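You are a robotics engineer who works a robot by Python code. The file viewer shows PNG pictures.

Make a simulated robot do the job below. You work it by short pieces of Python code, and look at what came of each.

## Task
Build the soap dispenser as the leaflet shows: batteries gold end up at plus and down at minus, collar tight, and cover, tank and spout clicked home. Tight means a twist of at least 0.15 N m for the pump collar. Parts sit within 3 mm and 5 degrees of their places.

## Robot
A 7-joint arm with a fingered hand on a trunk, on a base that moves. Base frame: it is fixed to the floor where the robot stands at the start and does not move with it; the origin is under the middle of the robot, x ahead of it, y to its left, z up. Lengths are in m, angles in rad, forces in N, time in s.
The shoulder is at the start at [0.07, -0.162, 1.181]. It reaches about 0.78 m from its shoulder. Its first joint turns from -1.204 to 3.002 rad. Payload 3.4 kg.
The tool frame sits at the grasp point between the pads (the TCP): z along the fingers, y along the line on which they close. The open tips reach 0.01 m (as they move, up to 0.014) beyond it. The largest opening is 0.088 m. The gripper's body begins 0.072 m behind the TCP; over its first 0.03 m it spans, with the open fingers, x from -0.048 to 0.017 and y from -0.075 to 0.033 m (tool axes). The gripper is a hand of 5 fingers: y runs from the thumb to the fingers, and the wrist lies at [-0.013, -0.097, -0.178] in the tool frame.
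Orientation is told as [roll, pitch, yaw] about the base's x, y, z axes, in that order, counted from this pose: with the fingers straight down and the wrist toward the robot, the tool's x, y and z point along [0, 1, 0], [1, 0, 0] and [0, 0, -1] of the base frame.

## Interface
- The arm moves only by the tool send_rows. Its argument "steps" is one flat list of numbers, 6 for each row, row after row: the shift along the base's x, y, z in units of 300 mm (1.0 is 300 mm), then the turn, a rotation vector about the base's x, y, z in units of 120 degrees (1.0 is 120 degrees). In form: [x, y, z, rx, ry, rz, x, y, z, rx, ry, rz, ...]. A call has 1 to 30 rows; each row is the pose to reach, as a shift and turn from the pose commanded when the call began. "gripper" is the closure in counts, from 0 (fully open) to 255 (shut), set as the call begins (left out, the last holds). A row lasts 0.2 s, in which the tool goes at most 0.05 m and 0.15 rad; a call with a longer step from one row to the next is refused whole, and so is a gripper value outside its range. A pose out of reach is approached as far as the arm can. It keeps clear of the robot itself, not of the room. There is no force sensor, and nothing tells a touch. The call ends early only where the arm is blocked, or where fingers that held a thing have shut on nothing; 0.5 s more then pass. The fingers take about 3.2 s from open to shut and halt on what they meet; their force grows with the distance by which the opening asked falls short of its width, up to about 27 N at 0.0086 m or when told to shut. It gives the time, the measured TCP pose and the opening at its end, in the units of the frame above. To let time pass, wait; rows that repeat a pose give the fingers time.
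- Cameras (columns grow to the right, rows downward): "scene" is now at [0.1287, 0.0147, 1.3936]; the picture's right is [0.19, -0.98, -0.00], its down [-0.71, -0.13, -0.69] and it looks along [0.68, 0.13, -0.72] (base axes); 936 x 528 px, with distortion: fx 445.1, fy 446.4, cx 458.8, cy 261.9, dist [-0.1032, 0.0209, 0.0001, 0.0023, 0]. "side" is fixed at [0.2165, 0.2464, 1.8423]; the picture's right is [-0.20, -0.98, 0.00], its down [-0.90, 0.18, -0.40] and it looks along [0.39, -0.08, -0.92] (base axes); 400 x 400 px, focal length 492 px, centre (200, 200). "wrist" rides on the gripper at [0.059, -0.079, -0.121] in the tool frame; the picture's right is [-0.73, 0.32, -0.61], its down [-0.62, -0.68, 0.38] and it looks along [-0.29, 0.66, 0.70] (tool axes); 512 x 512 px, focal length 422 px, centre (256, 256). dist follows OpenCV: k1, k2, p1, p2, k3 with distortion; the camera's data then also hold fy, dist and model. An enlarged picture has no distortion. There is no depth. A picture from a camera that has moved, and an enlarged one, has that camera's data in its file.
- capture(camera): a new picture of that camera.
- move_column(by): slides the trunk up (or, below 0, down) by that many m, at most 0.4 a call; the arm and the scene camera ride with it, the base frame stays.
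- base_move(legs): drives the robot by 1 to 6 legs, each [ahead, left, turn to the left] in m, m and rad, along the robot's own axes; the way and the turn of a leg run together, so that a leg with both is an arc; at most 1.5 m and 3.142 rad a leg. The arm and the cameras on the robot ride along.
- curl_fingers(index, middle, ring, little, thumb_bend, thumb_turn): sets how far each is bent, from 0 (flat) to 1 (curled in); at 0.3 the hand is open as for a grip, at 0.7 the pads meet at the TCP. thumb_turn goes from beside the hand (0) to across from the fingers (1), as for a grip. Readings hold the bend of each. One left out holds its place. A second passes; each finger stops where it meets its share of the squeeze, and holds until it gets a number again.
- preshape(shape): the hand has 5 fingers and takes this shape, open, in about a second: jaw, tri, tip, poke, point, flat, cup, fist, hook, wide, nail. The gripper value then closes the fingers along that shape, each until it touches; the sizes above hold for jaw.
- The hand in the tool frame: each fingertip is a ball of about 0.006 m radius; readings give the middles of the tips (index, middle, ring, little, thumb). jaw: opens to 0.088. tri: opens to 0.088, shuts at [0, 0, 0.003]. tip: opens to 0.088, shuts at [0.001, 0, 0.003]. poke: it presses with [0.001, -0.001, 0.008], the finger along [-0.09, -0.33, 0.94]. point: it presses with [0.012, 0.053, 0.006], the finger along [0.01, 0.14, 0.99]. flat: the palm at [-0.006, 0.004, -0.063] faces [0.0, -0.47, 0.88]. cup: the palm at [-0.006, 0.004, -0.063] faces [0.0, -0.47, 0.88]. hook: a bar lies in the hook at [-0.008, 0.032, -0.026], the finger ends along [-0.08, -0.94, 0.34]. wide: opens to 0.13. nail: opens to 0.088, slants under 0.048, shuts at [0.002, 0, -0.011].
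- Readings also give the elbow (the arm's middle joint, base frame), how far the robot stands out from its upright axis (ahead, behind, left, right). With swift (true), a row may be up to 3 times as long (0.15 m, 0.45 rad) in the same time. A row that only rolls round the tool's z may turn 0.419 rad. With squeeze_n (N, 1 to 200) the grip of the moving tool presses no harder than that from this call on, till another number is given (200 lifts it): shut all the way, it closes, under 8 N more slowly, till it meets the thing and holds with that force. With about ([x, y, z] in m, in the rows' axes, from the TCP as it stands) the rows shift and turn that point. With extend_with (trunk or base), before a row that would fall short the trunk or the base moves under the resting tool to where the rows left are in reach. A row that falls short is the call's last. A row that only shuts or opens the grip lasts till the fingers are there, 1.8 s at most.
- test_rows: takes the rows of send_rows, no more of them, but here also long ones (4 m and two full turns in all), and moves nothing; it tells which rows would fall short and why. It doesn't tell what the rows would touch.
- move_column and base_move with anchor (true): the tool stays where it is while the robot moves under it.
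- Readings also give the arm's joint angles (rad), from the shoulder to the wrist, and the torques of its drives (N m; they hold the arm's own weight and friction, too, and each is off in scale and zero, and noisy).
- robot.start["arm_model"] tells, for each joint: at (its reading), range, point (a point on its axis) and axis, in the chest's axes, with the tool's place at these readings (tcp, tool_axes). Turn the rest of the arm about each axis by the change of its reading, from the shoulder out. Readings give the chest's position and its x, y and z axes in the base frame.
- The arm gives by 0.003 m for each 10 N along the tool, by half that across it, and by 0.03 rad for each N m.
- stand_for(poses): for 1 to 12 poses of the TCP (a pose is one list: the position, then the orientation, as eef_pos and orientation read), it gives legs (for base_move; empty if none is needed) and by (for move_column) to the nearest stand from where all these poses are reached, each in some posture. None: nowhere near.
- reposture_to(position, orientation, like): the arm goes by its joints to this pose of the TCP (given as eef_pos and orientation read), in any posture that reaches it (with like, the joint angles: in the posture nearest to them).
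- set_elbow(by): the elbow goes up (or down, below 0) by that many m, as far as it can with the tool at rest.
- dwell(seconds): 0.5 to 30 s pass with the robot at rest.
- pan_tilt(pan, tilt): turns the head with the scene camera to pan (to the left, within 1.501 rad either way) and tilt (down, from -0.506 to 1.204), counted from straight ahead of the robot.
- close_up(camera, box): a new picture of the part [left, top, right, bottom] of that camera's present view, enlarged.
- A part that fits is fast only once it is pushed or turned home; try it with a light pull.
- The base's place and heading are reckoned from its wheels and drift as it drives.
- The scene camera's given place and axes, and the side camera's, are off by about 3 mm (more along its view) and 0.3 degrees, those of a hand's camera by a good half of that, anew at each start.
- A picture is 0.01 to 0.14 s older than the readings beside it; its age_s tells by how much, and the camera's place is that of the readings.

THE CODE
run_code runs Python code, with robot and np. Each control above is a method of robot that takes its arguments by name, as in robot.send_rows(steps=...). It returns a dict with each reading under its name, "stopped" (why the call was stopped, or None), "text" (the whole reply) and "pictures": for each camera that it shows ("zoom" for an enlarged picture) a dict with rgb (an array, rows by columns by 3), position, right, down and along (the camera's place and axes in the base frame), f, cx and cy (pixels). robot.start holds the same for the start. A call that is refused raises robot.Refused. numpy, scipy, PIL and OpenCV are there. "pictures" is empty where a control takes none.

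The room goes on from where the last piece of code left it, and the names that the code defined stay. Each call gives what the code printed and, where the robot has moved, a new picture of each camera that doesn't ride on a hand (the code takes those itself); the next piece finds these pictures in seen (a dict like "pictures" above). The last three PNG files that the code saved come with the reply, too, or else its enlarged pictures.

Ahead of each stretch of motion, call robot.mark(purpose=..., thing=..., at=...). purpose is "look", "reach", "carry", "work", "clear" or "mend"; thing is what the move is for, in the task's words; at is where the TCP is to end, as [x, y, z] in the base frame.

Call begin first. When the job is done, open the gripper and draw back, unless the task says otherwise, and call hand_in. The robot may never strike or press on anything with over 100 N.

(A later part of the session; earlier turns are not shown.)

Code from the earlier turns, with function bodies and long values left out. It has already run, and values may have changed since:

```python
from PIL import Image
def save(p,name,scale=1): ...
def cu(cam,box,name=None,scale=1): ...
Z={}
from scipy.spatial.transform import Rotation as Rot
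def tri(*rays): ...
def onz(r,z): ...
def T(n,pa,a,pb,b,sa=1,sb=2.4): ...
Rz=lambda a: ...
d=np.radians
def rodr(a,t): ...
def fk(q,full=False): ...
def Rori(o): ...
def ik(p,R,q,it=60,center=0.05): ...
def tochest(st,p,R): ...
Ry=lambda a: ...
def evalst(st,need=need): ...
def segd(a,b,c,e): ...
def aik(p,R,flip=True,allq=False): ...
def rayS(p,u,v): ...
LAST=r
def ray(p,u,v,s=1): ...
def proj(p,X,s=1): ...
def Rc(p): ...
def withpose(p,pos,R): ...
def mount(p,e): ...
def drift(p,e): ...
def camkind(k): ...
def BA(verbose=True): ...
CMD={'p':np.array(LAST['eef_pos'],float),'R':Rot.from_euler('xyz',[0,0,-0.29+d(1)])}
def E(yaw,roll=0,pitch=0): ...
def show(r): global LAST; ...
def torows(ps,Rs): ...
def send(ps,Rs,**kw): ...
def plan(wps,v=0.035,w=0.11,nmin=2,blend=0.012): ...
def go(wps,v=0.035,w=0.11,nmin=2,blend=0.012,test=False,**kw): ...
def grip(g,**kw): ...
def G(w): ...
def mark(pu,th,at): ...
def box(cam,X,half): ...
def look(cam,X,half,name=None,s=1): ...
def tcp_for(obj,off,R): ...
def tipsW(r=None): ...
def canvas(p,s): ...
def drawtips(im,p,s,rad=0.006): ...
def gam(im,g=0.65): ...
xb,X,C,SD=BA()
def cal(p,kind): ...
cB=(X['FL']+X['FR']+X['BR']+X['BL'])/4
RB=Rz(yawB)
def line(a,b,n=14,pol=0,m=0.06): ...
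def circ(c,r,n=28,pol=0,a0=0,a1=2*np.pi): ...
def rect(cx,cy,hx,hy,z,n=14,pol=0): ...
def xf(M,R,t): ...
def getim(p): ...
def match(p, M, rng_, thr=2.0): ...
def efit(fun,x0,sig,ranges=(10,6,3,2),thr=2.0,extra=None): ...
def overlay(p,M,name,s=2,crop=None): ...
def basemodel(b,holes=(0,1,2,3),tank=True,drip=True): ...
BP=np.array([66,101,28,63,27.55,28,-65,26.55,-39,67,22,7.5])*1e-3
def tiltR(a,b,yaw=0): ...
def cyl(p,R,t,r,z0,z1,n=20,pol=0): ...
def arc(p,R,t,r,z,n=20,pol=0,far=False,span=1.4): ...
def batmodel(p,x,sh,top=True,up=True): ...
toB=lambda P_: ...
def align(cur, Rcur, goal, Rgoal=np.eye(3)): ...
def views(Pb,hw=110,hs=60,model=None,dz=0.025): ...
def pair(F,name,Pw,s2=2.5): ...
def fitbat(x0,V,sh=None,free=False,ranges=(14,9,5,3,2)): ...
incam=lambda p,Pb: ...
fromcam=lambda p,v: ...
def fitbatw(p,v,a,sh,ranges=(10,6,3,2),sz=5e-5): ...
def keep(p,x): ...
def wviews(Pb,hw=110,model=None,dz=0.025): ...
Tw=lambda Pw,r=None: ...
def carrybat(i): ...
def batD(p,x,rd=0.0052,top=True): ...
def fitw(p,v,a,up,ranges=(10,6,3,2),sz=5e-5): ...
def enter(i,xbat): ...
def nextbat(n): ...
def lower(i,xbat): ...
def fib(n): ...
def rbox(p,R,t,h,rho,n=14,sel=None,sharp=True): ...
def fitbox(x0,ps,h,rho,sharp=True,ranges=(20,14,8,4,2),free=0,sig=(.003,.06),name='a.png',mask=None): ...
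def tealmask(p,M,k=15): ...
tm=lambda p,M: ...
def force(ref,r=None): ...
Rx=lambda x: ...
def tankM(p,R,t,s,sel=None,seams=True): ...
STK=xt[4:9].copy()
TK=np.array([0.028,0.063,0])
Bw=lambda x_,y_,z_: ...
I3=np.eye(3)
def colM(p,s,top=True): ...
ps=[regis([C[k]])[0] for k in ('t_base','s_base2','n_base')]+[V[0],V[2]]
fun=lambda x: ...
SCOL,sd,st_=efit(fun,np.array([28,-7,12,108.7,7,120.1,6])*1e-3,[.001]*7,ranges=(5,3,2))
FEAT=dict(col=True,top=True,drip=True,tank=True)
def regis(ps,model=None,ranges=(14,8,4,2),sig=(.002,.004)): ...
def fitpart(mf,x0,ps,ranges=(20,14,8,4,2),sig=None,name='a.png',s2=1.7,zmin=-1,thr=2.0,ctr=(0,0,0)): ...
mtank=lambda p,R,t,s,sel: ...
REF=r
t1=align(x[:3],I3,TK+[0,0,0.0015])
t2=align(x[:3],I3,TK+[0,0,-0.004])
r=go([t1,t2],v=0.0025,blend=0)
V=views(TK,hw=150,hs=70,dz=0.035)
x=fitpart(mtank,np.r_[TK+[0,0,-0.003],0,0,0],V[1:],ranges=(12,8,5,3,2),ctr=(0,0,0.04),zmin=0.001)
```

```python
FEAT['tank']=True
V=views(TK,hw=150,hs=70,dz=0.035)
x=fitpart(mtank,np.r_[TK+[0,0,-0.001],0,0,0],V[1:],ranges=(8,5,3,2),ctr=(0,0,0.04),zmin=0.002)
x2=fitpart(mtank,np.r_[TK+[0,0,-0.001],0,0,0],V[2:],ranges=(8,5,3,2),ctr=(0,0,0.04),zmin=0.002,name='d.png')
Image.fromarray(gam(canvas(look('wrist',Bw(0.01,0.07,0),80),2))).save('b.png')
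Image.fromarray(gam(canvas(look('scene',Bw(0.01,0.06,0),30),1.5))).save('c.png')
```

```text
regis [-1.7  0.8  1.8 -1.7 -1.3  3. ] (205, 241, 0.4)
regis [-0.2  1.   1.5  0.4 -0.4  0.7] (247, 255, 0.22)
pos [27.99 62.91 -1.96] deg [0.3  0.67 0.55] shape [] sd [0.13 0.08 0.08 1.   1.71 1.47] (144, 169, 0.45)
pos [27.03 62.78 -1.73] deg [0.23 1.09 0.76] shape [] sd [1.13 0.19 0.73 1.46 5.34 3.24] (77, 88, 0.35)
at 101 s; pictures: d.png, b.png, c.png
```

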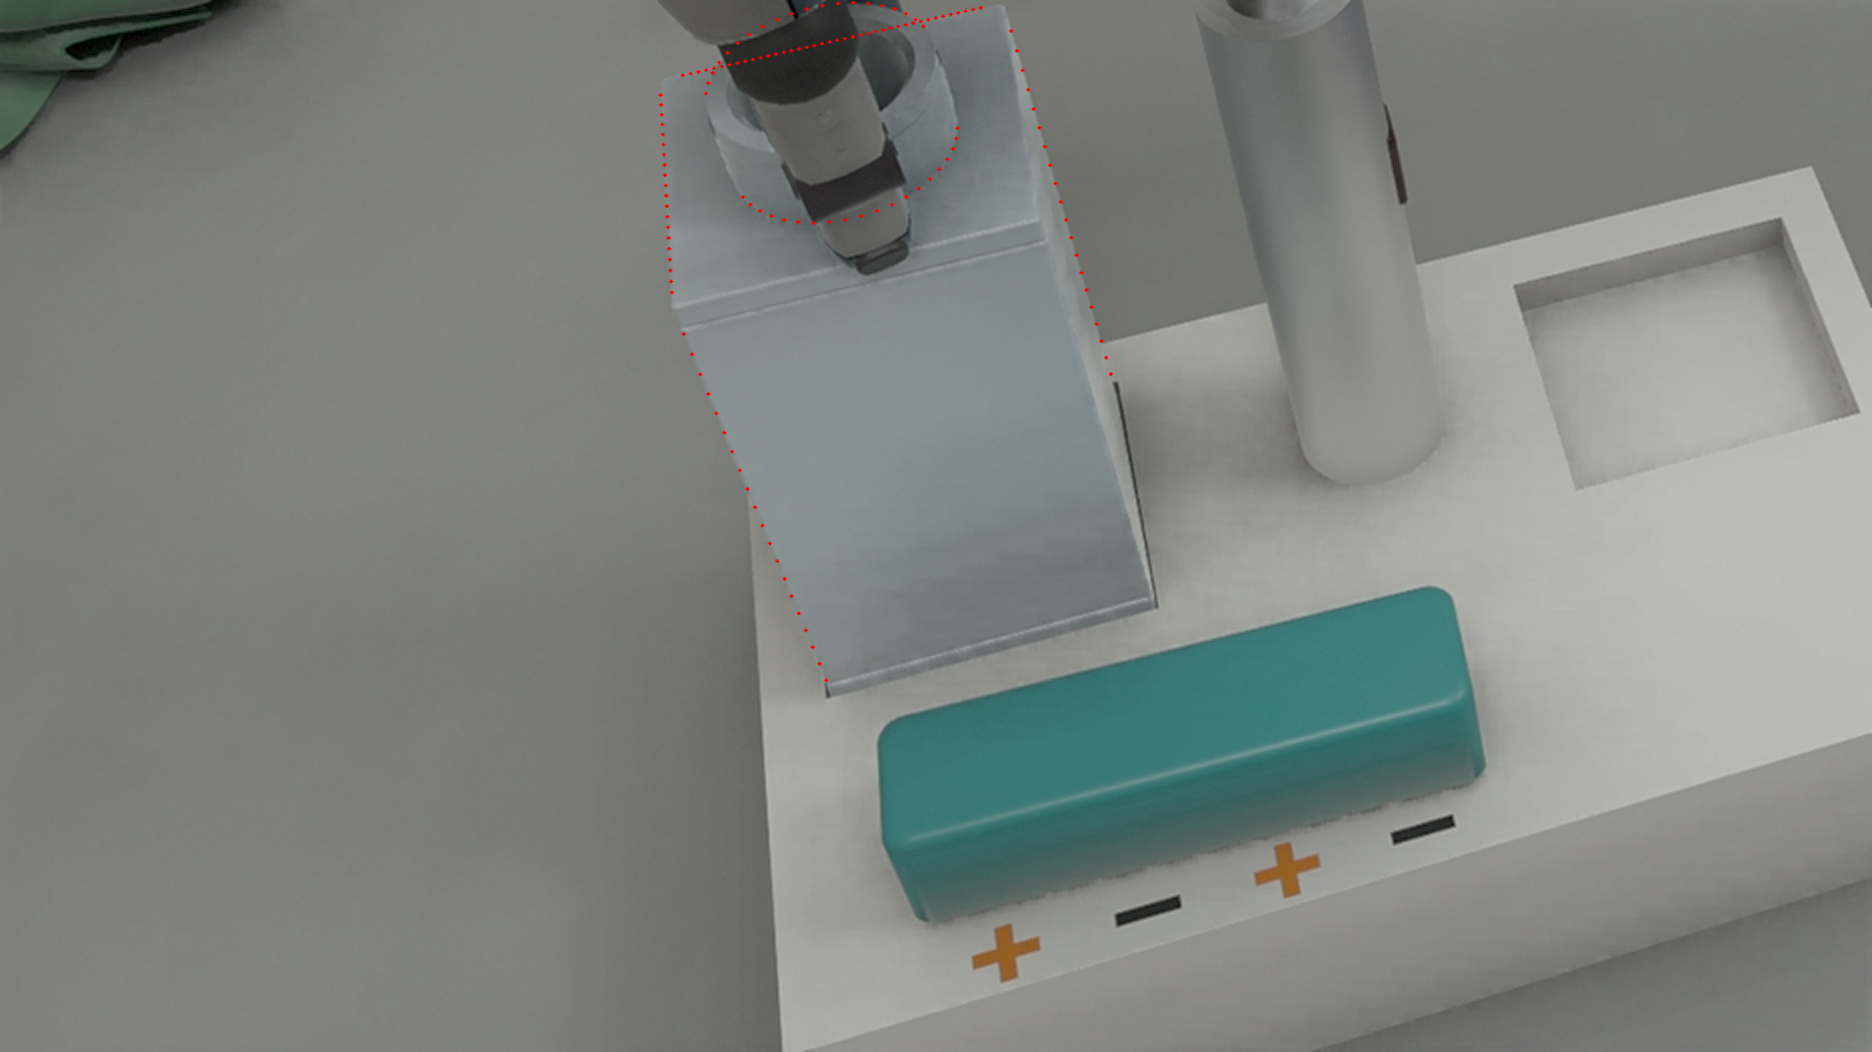

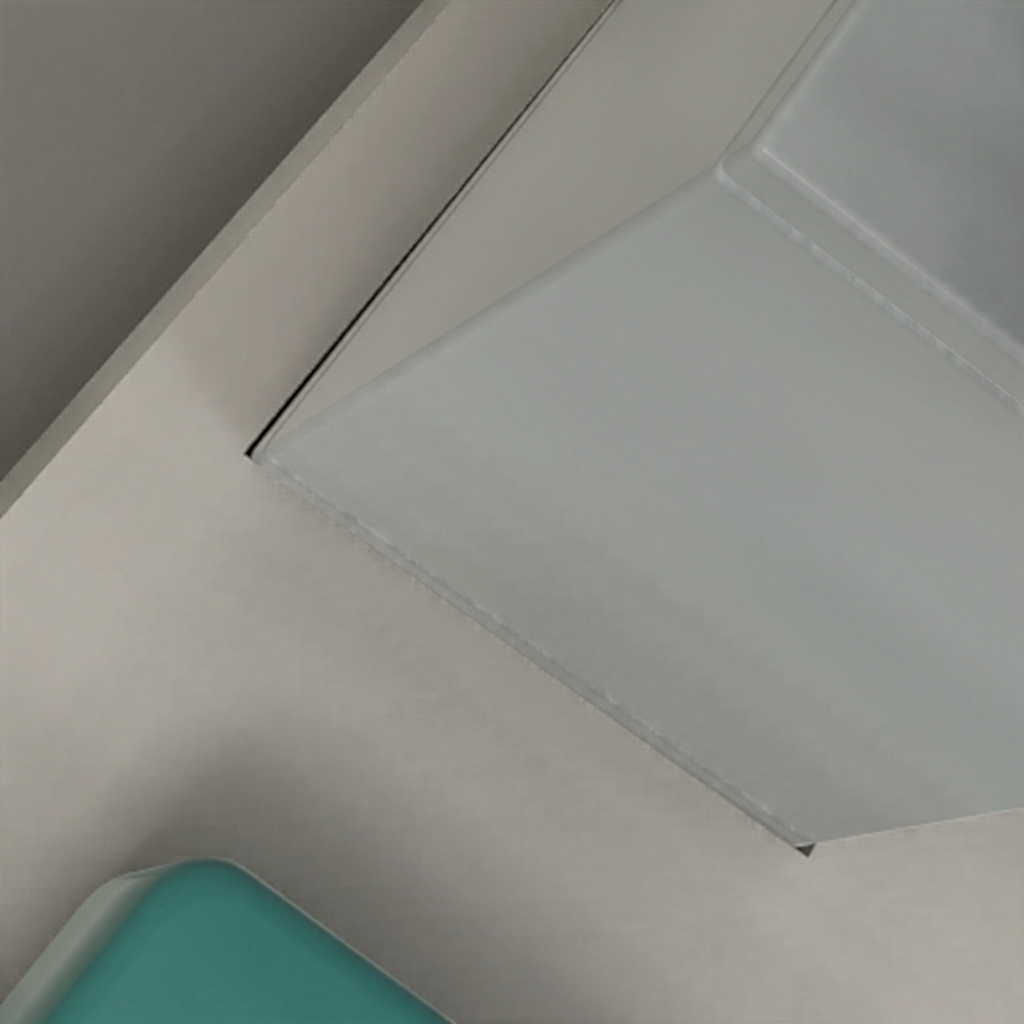

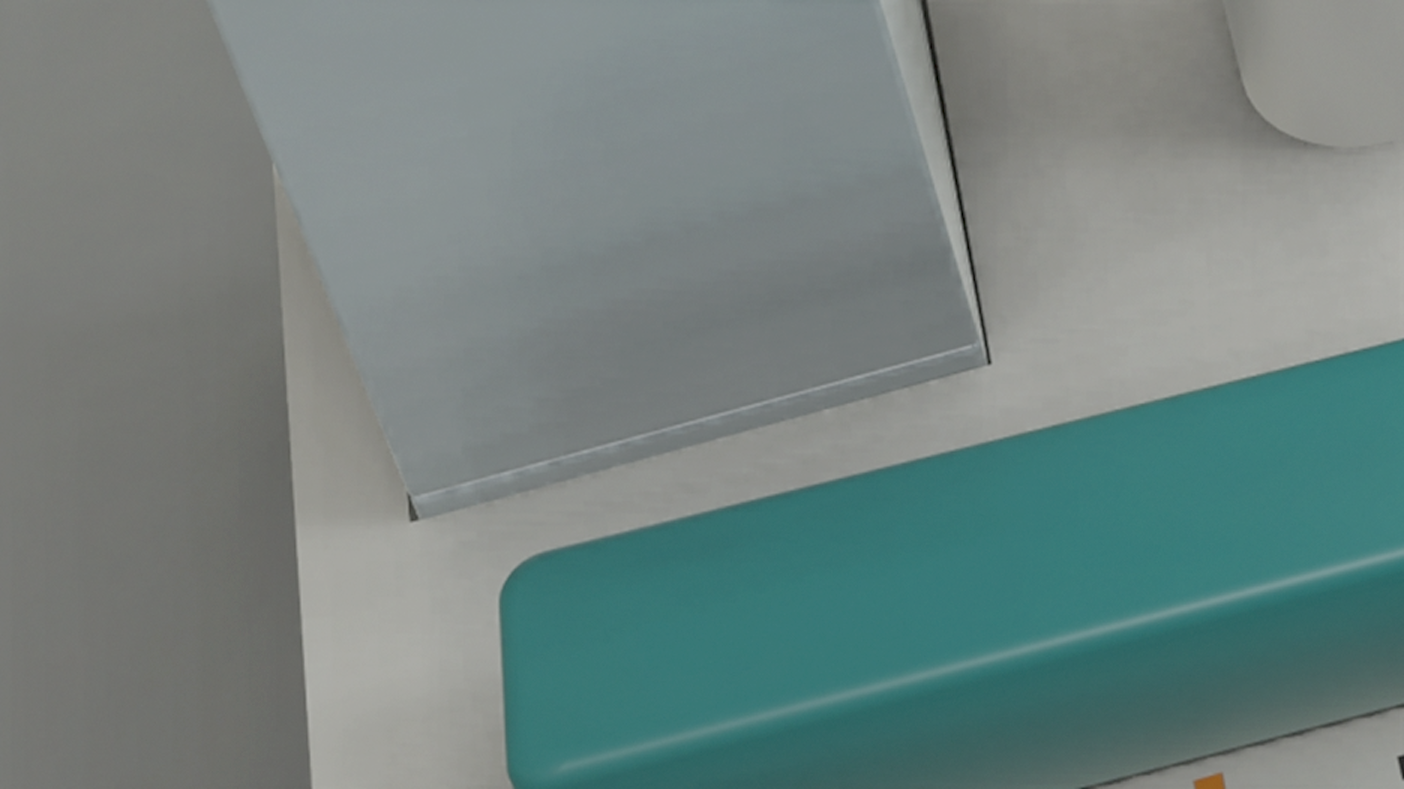

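```python
Rn=Rot.from_matrix(RB@tiltR(d(0.2),d(0.7),d(0.5)).T@RB.T)*CMD['R']
t1=(CMD['p']+RB@np.array([-0.0003,0.0002,0.0]),Rn); t2=(t1[0]+[0,0,-0.004],Rn)
mark('carry','tank',t2[0]); r=send([t1[0],t1[0]+[0,0,-0.0015],t2[0]],[Rn]*3); print(r['fingertips']); force(REF)
V=views(TK,hw=150,hs=70,dz=0.035)
x=fitpart(mtank,np.r_[TK+[0,0,-0.006],0,0,0],V[1:],ranges=(16,10,5,3,2),ctr=(0,0,0.04),zmin=0.002)
```

```text
t 101.9 stop None pos [0.7043, 0.4157, 0.9915] err mm [-1.5  1.4  0.5] ori [  0.86  -0.8  -11.57] w 0.0214 
   q [2.009, 0.267, -1.963, 1.758, 1.253, -1.115, 1.536] tau [17.55, 0.49, 3.34, -0.92, -0.55, 0.06, -0.02] chest z 1.1204
[[0.0061, 0.0185, 0.0039], [-0.0072, 0.0189, 0.0039], [-0.0203, -0.003, -0.0547], [-0.0312, -0.004, -0.0588], [-0.0002, -0.0201, 0.0035]]
force on hand (dispenser axes) N [-0.1 -0.1  0.5]
regis [ 1.4  2.   2.6 -0.8 -3.7 -2.9] (179, 229, 0.43)
regis [-0.3  1.   1.5  0.4 -0.2  0.7] (246, 253, 0.17)
pos [27.19 63.14 -7.75] deg [-0.15 -0.43  0.58] shape [] sd [0.13 0.1  0.09 1.3  1.8  1.87] (108, 135, 0.41)
at 102 s; pictures: scene, side, a.png
```

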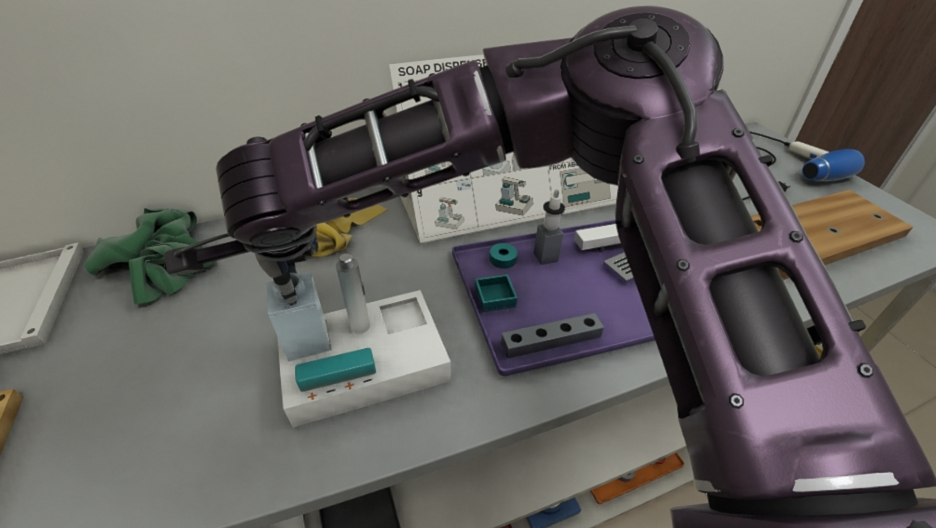

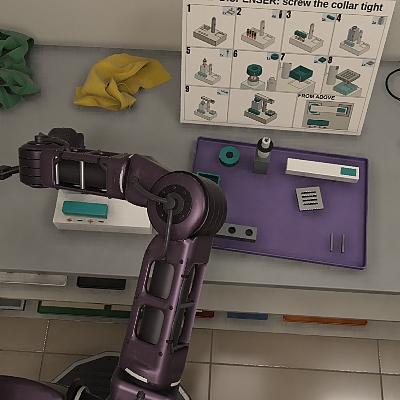

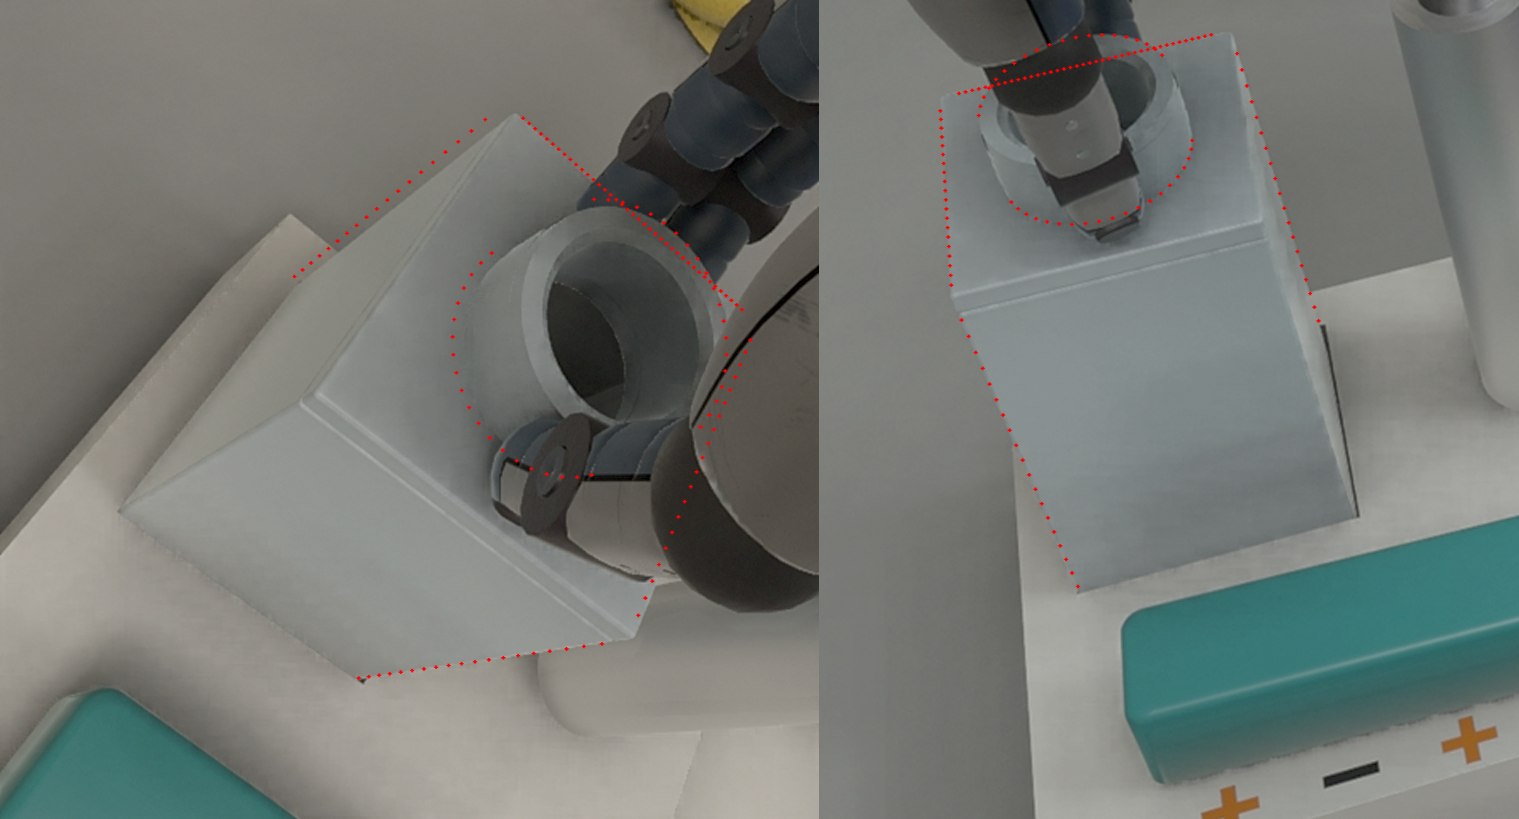

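```python
REF=LAST; p=CMD['p'].copy(); sh=RB@np.array([0.0007,-0.0002,0])
ps=[p+sh*min(1,k/2+0.5)+[0,0,-dz] for k,dz in enumerate([0.003,0.008,0.013,0.016,0.0185,0.0205,0.022])]
mark('work','tank',ps[-1]); r=send(ps,[CMD['R']]*len(ps)); print(r['fingertips']); force(REF)
def sview(Pb,hs=80):
    return regis([cal(look('scene',Bw(*Pb),hs),'n')],ranges=(8,4,2))[0]
nv=sview(TK+[0,-0.02,0.035])
SIGZ=[.0004,.0004,.004,.01,.01,.01]
x=fitpart(mtank,np.r_[TK+[0,0,-0.024],0,0,0],[nv],ranges=(12,8,5,3,2),sig=SIGZ,zmin=0.002)
```

```text
t 103.5 stop None pos [0.7055, 0.4139, 0.9744] err mm [-0.9 -0.   5.4] ori [  0.92  -0.92 -11.57] w 0.0216 
   q [1.97, 0.264, -1.979, 1.761, 1.199, -1.105, 1.567] tau [12.89, -0.51, 2.28, -0.3, 0.39, 0.08, -0.23] chest z 1.1205
[[0.0083, 0.0184, 0.0038], [-0.0073, 0.0177, 0.0034], [-0.0203, -0.003, -0.0547], [-0.0312, -0.004, -0.0588], [-0.0008, -0.0203, 0.001]]
force on hand (dispenser axes) N [ 1.8 -0.3  5.7]
regis [-0.7  0.7  1.5 -0.   0.3  0.5] (300, 319, 0.18)
pos [ 28.12  62.88 -26.56] deg [-0.14  0.8   0.56] shape [] sd [0.38 0.17 0.43 2.18 4.81 2.54] (65, 79, 0.35)
at 104 s; pictures: scene, side, a.png
```

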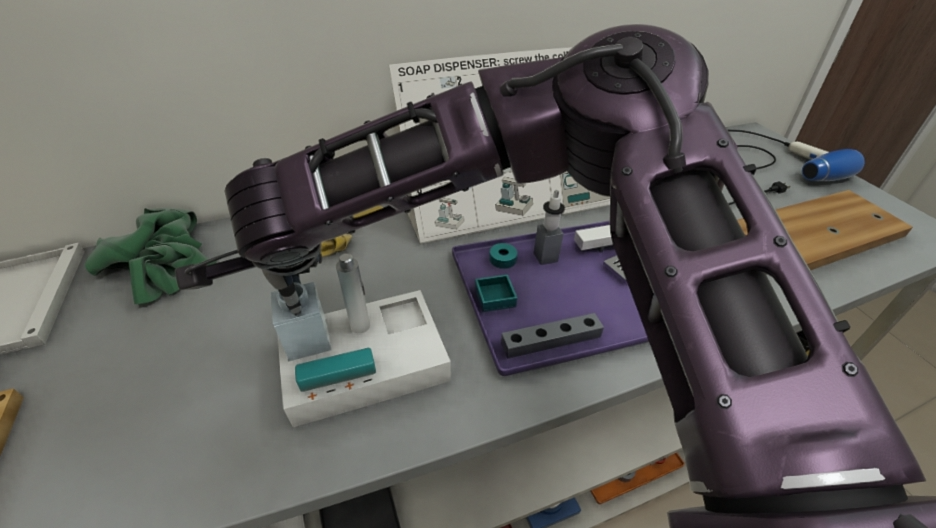

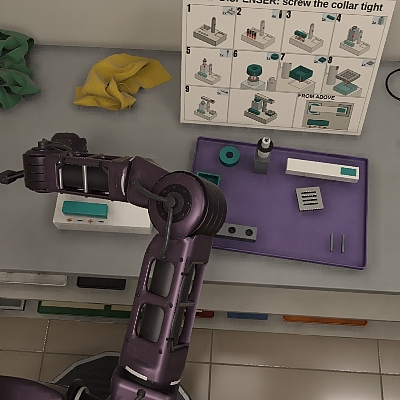

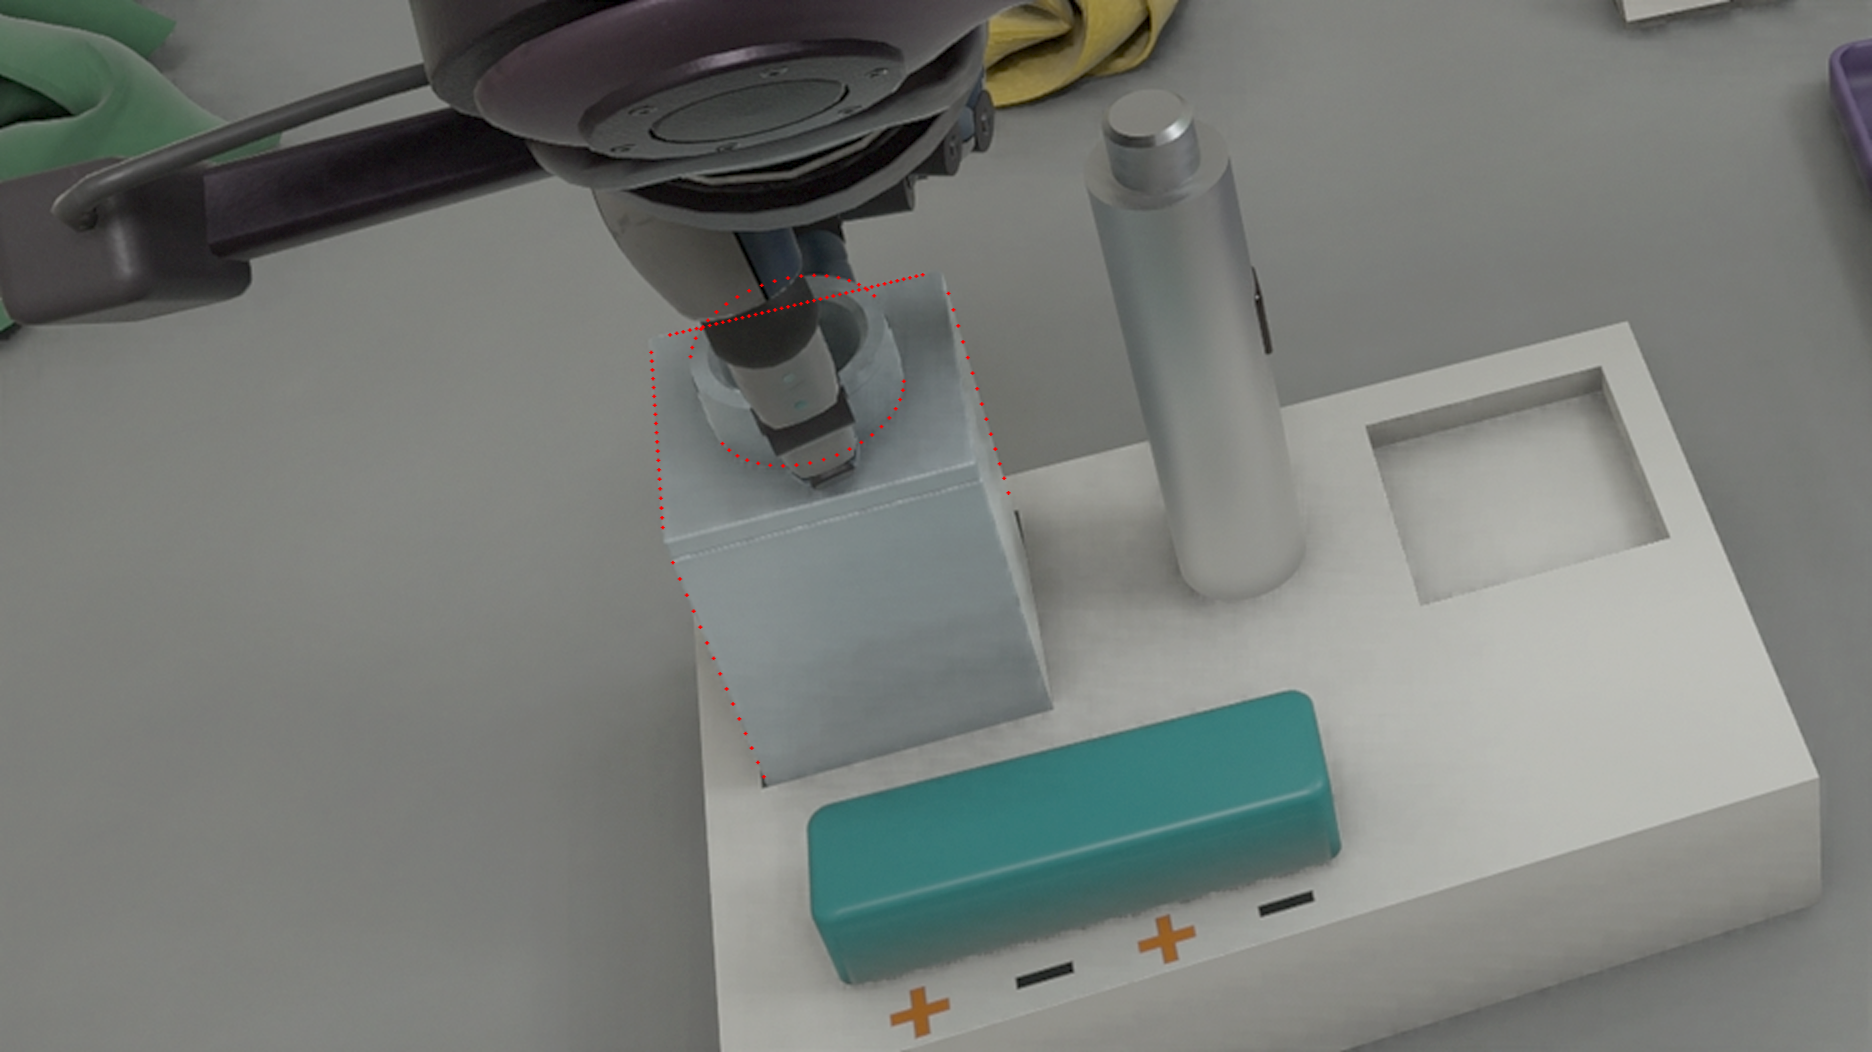

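```python
XT=x.copy(); ntop=lambda x:x[:3]+Rx(x)[:,2]*STK[3]
print('neck',ntop(x)*1e3)
p=CMD['p'].copy()
ps=[np.r_[p[:2],z] for z in (0.9672,0.9655)]
mark('work','tank',ps[-1]); r=send(ps,[CMD['R']]*2); force(REF)
ps=[np.r_[p[:2],z] for z in (0.970,0.974,0.9768)]
mark('work','tank',ps[-1]); r=send(ps,[CMD['R']]*3); print(r['fingertips']); force(REF)
nv=sview(TK+[0,-0.02,0.035])
x=fitpart(mtank,XT,[nv],ranges=(12,8,5,3,2),sig=[1e-5,1e-5,.004,1e-4,1e-4,1e-4],zmin=0.002); print('neck',ntop(x)*1e3)
```

```text
neck [29.6719 63.1432 85.0773]
t 104.1 stop None pos [0.7052, 0.414, 0.9742] err mm [-1.2  0.1  8.7] ori [  1.03  -1.09 -11.57] w 0.022 
   q [1.967, 0.264, -1.977, 1.759, 1.197, -1.105, 1.569] tau [8.63, -1.23, 0.87, 0.72, 1.06, 0.15, -0.19] chest z 1.1213
force on hand (dispenser axes) N [ 2.2 -1.4 12.3]
t 105.0 stop None pos [0.7058, 0.4146, 0.9751] err mm [-0.6  0.7 -1.7] ori [  0.8   -0.69 -11.52] w 0.0219 
   q [1.988, 0.262, -1.991, 1.765, 1.218, -1.096, 1.567] tau [21.49, 1.5, 4.59, -0.88, -0.86, -0.11, -0.06] chest z 1.121
[[0.0078, 0.0189, 0.0044], [-0.0066, 0.0194, 0.0026], [-0.0203, -0.003, -0.0547], [-0.0312, -0.004, -0.0588], [-0.0008, -0.0203, 0.001]]
force on hand (dispenser axes) N [ 2.5  1.9 -6.8]
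regis [-0.6  0.7  1.4 -0.1  0.4  0.5] (304, 320, 0.2)
pos [ 28.12  62.88 -26.56] deg [-0.14  0.8   0.56] shape [] sd [0.01 0.01 0.08 0.1  0.1  0.1 ] (69, 78, 0.38)
neck [29.6721 63.1425 85.079 ]
at 105 s; pictures: scene, side, a.png
```

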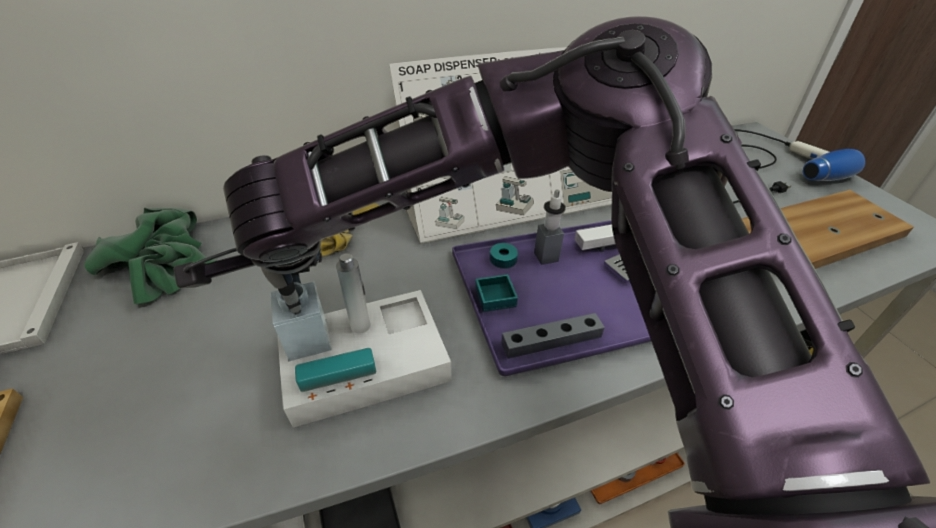

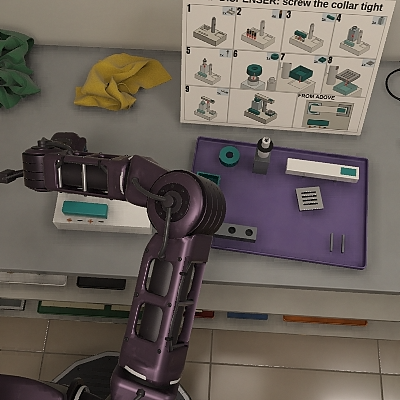

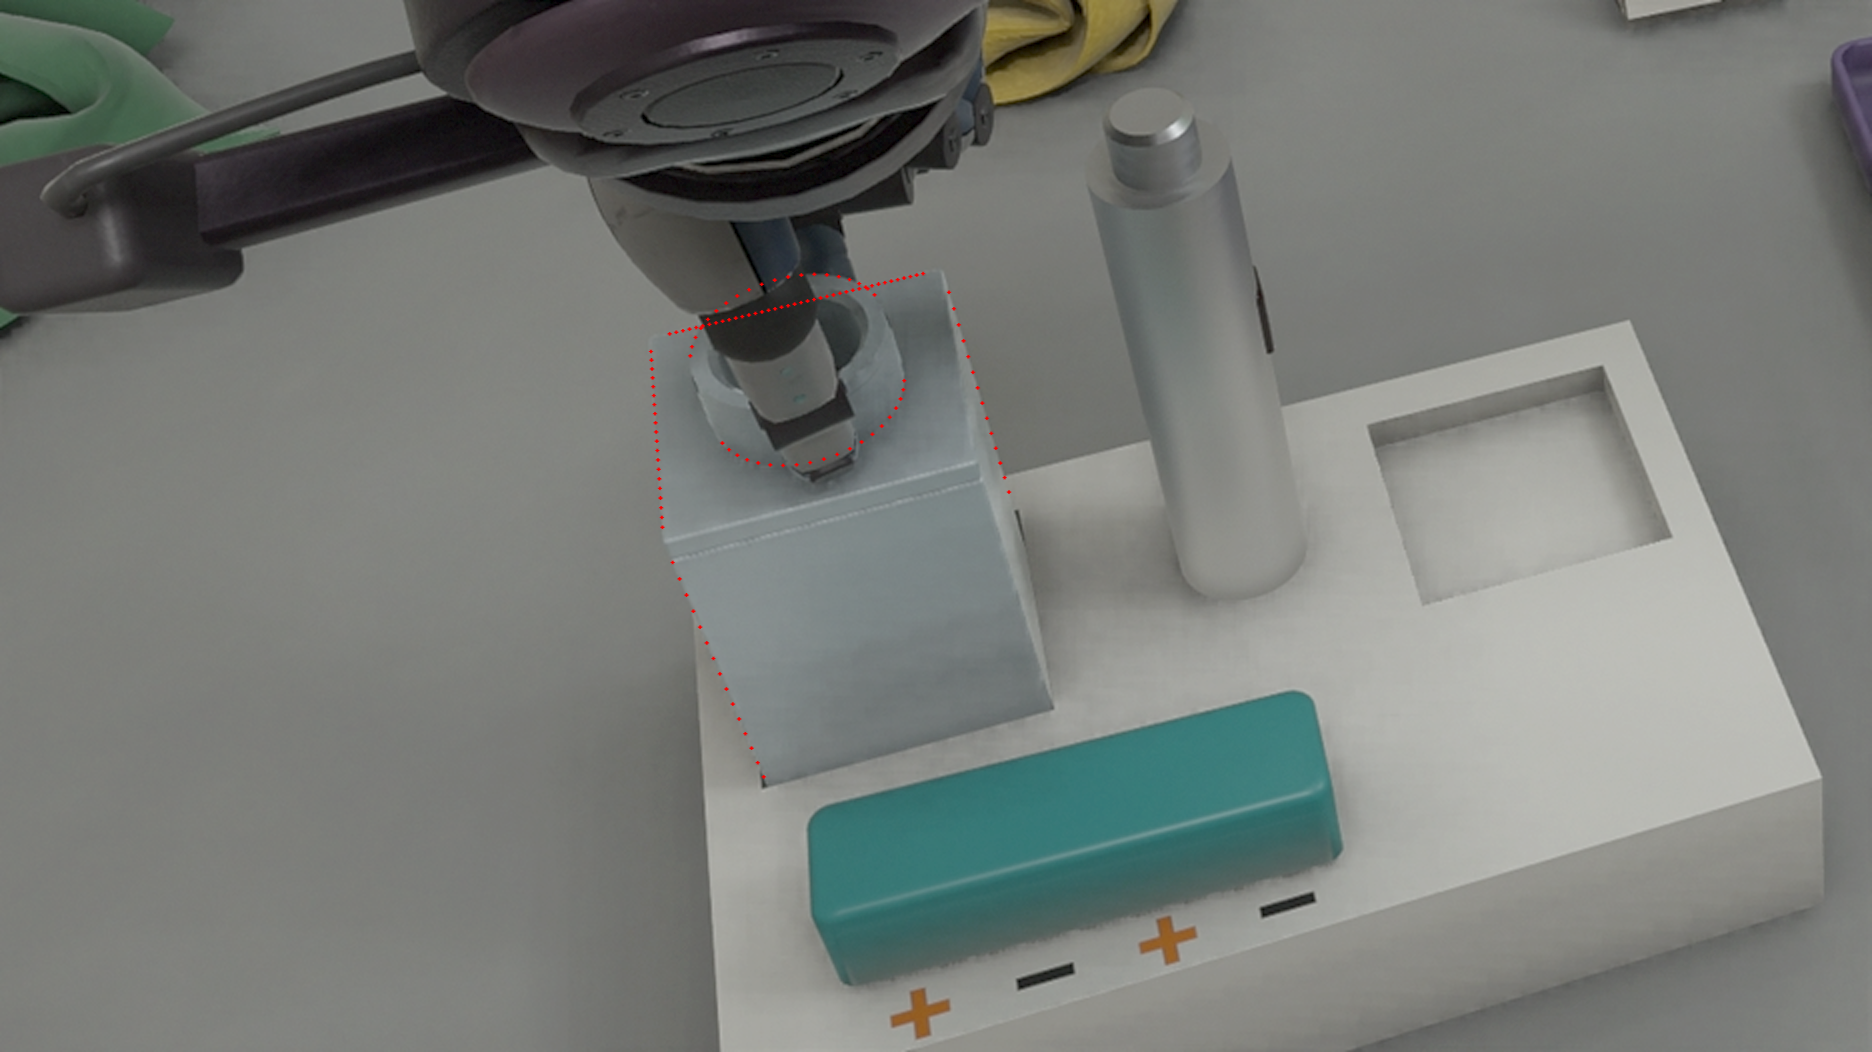

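```python
p=CMD['p'].copy()
mark('clear','tank',p+[0,0,0.05]); r=grip(G(0.050))
RP=E(-10,1.2,-4.5); pc=(X['ptop']+X['pfl'])/2; print(X['ptop'],X['pfl'])
tgt=np.array([pc[0],pc[1],0.995])
mark('reach','pump',tgt)
wps=[p+[0,0,0.045],(Bw(0.0,0.0,0.148),RP),tgt+[0,0.04,0.035],tgt+[0,0,0.02],tgt]
ps,Rs=plan(wps,v=0.032,blend=0.008)
print([np.round(toB(q)*1e3) for q in ps[:7]])
r=send(ps,Rs,gripper=G(0.044)); print(r['fingertips'])
Z['w9']=look('wrist',pc-[0,0,0.02],130,'a.png',2)
Z['n9']=look('scene',pc-[0,0,0.02],50,'b.png',1.5)
nv=sview(TK+[0,-0.02,0.035]); tv=regis([cal(look('side',Bw(0.01,0.02,0.04),60),'t')])[0]
XT=fitpart(mtank,XT,[tv,nv],ranges=(8,5,3,2),sig=[.001,.001,.002,.02,.02,.02],zmin=0.002,name='c.png',ctr=(0,0,0.06)); print(ntop(XT)*1e3)
```

```text
t 106.3 stop None pos [0.7056, 0.4141, 0.9776] err mm [-0.8  0.2  0.8] ori [  0.74  -0.92 -11.46] w 0.0507 
   q [1.991, 0.264, -1.99, 1.765, 1.222, -1.096, 1.564] tau [17.02, 0.46, 3.27, -0.83, -0.46, 0.02, -0.07] chest z 1.1215
[0.6802 0.0135 0.9801] [0.6809 0.0133 0.9514]
[array([ 27.,  63., 100.]), array([ 27.,  62., 125.]), array([ 18.,  42., 139.]), array([  6.,  13., 145.]), array([  6., -17., 148.]), array([ 16., -48., 147.]), array([ 26., -79., 147.])]
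t 110.1 stop None pos [0.6796, 0.0139, 0.9947] err mm [-0.9  0.5 -0.3] ori [  1.26  -4.3  -10.14] w 0.0433 
   q [1.929, 0.986, -2.011, 1.258, 1.719, -0.784, 0.15] tau [16.0, -2.07, 3.25, -0.24, -0.09, 0.71, 0.0] chest z 1.1204
[[0.007, 0.027, 0.0035], [-0.0067, 0.0274, 0.0032], [-0.0212, -0.0059, -0.0456], [-0.0305, -0.0066, -0.0521], [-0.0002, -0.0296, 0.0022]]
regis [-0.3  0.7  1.7  0.  -0.4  0.6] (303, 319, 0.18)
regis [ 0.3  0.1  1.8  0.  -0.7  0.9] (259, 273, 0.26)
pos [ 27.56  62.73 -25.23] deg [-0.08  0.25  0.82] shape [] sd [0.26 0.14 0.13 1.64 2.6  1.93] (220, 239, 0.24)
[28.0516 62.8962 86.4259]
at 110 s; pictures: scene, side, a.png, b.png, c.png
```

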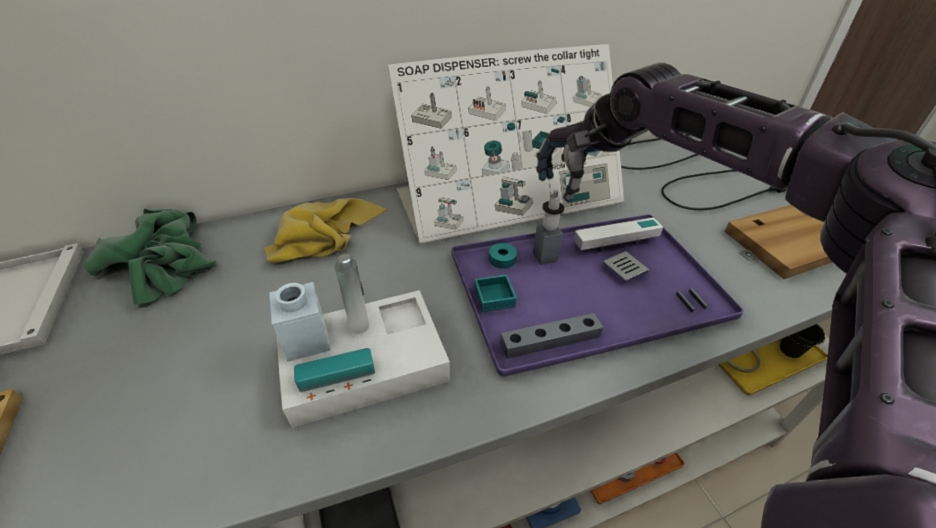

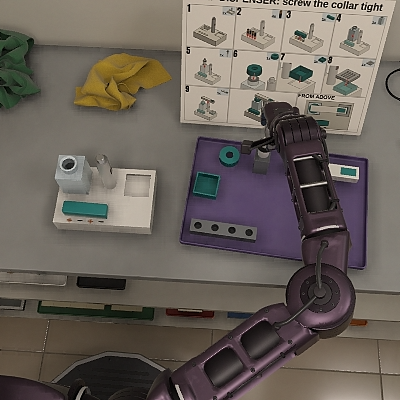

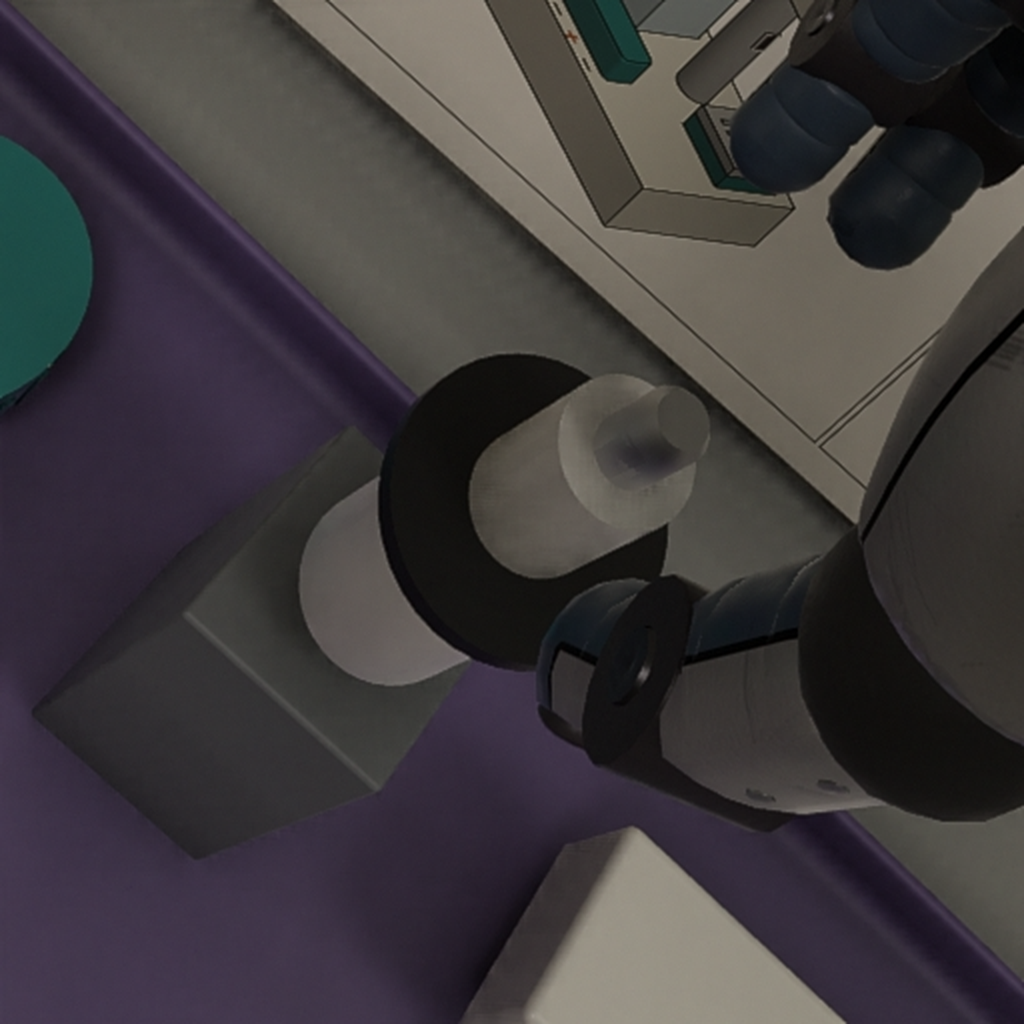

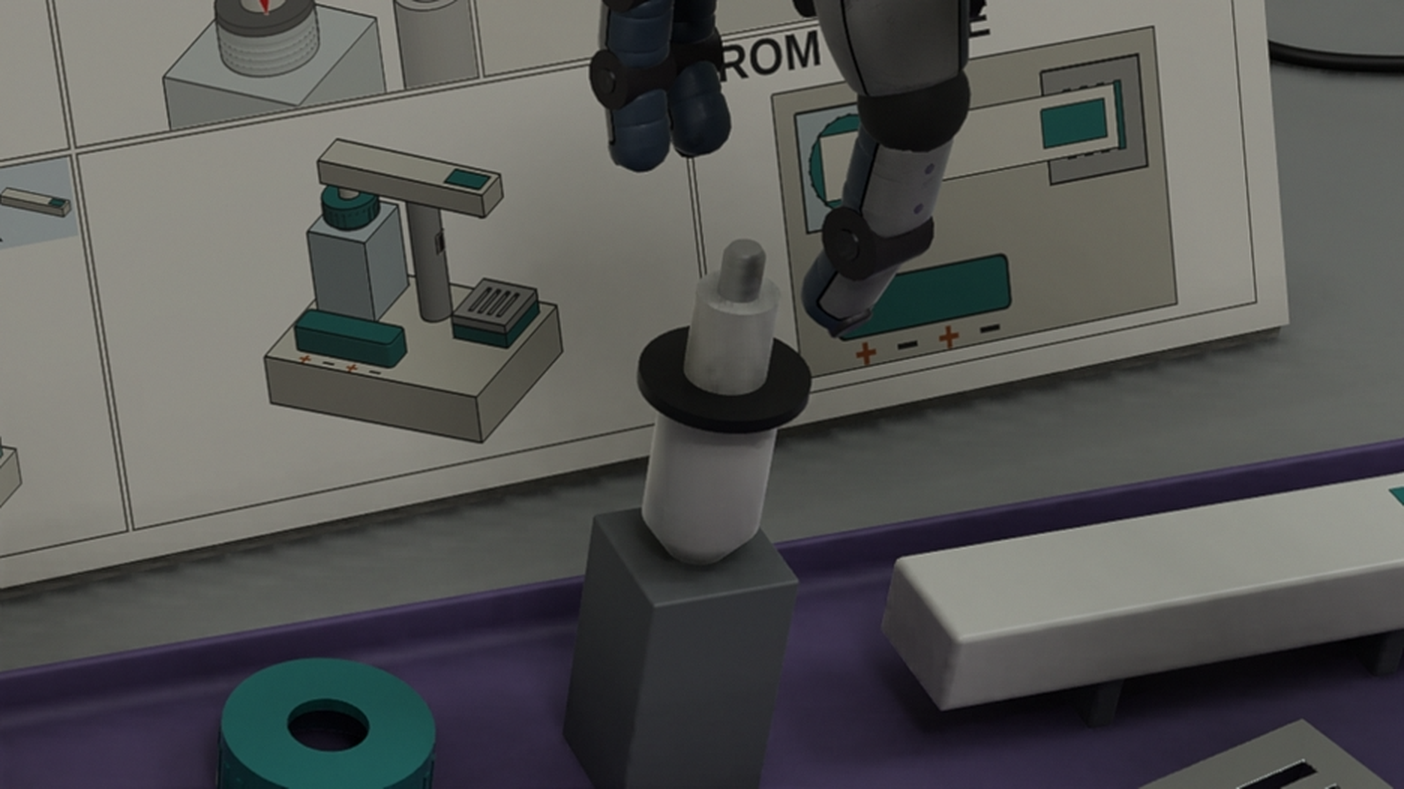

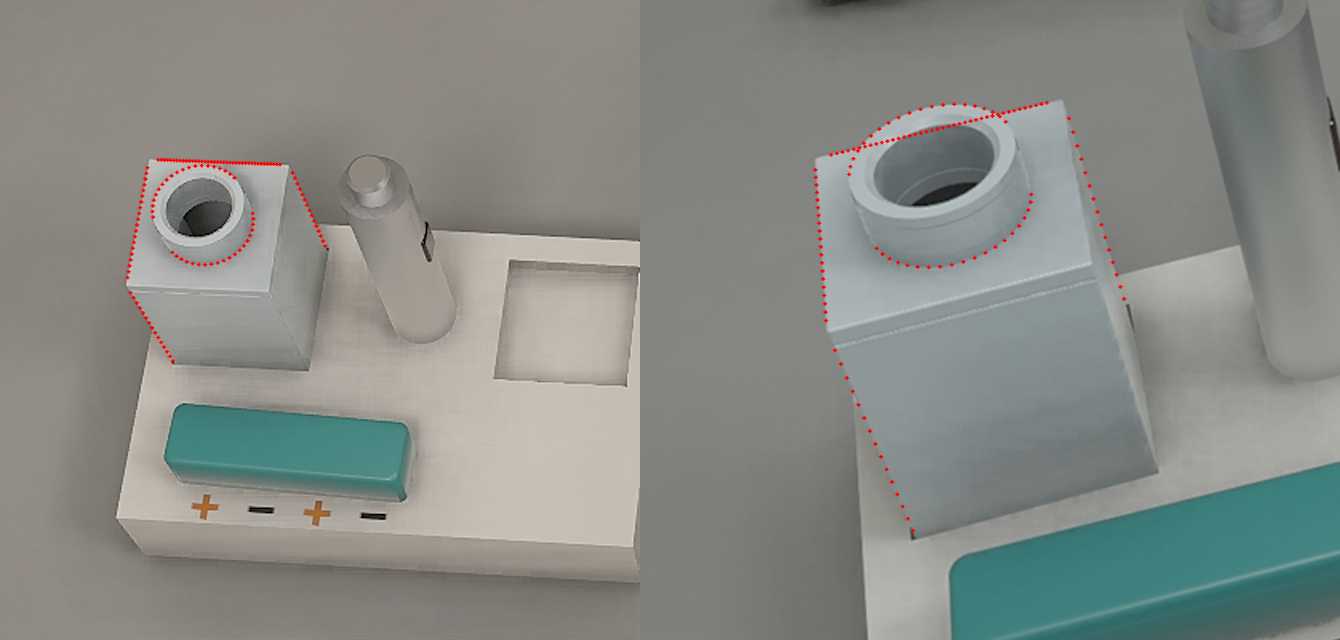

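```python
NECK=ntop(XT)
def pumpM(p,R,t,s,sel=None,tube=None):
    rf,tf,rs,zs,rt,zt,rb,zb=s
    L=[arc(p,R,t,rf,tf,24,far=True),arc(p,R,t,rf,0,24),arc(p,R,t,rs,tf,14),cyl(p,R,t,rs,tf,zs,10),arc(p,R,t,rs,zs,12,far=True),cyl(p,R,t,rt,zs,zt-0.002,6),arc(p,R,t,rt,zs,8),arc(p,R,t,rt-0.001,zt,8,far=True),cyl(p,R,t,rb,zb,-0.008,14),arc(p,R,t,rb,zb,16)]
    if tube: L+=[cyl(p,R,t,tube[0],tube[1]+0.002,zb-0.02,24),arc(p,R,t,tube[0],tube[1],8)]
    return xf(np.vstack(L),R,t),None
w9=cal(Z['w9'],'w'); n9=cal(Z['n9'],'n'); C['s_pump']=dict(C['s_base2'])|{k:Z['s_pump'][k] for k in('rgb','f','cx','cy')}
ps=[C['s_pump'],C['t_tank'],w9,n9]
x0=np.r_[pc[:2],0.9484,np.array([16,3,7.6,20.5,4,31.5,11,-28])*1e-3,np.zeros(12)]
fun=lambda x:[(q,pumpM(q,I3,x[:3],x[3:11])[0]) for q in [mount(p,np.r_[x[11+3*i:14+3*i],0,0,0]) for i,p in enumerate(ps)]]
xp,sd,st_=efit(fun,x0,[.002]*3+[.001]*7+[.003]+[.0004]*6+[.001]*6,ranges=(10,7,5,3,2)); print(xp*1e3,st_)
F=fun(xp); overlay(*F[2],'a.png',2); overlay(*F[3],'b.png',1.5)
SPU=xp[3:11].copy()
print('flange in tool (wrist)',Tw(xp[:3]-(F[2][0]['position']-w9['position']))*1e3,'(scene)',Tw(xp[:3]-(F[3][0]['position']-n9['position']))*1e3)
tl=lambda x:[(p,xf(circ((0,0,x[0]),x[1],30),RB,Bw(*NECK))) for p in (tv,nv)]
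print('neck bore',efit(tl,[-0.002,0.012],[.001,.001],ranges=(5,3,2))[0]*1e3)
```

```text
[679.9991  13.7046 949.4531  16.7461   3.0503   8.089   21.5643   3.9862  31.651   11.8971 -32.072    0.0566   0.0007   0.0205   0.0135   0.1152   0.0037
   0.392   -0.6061   0.1284  -0.2442   0.2968   0.0983] (535, 589, 0.23)
flange in tool (wrist) [-1.1715 -3.5884 45.5186] (scene) [-1.3817 -2.9342 44.8456]
neck bore [-1.6567 12.3554]
at 110 s; pictures: a.png, b.png
```

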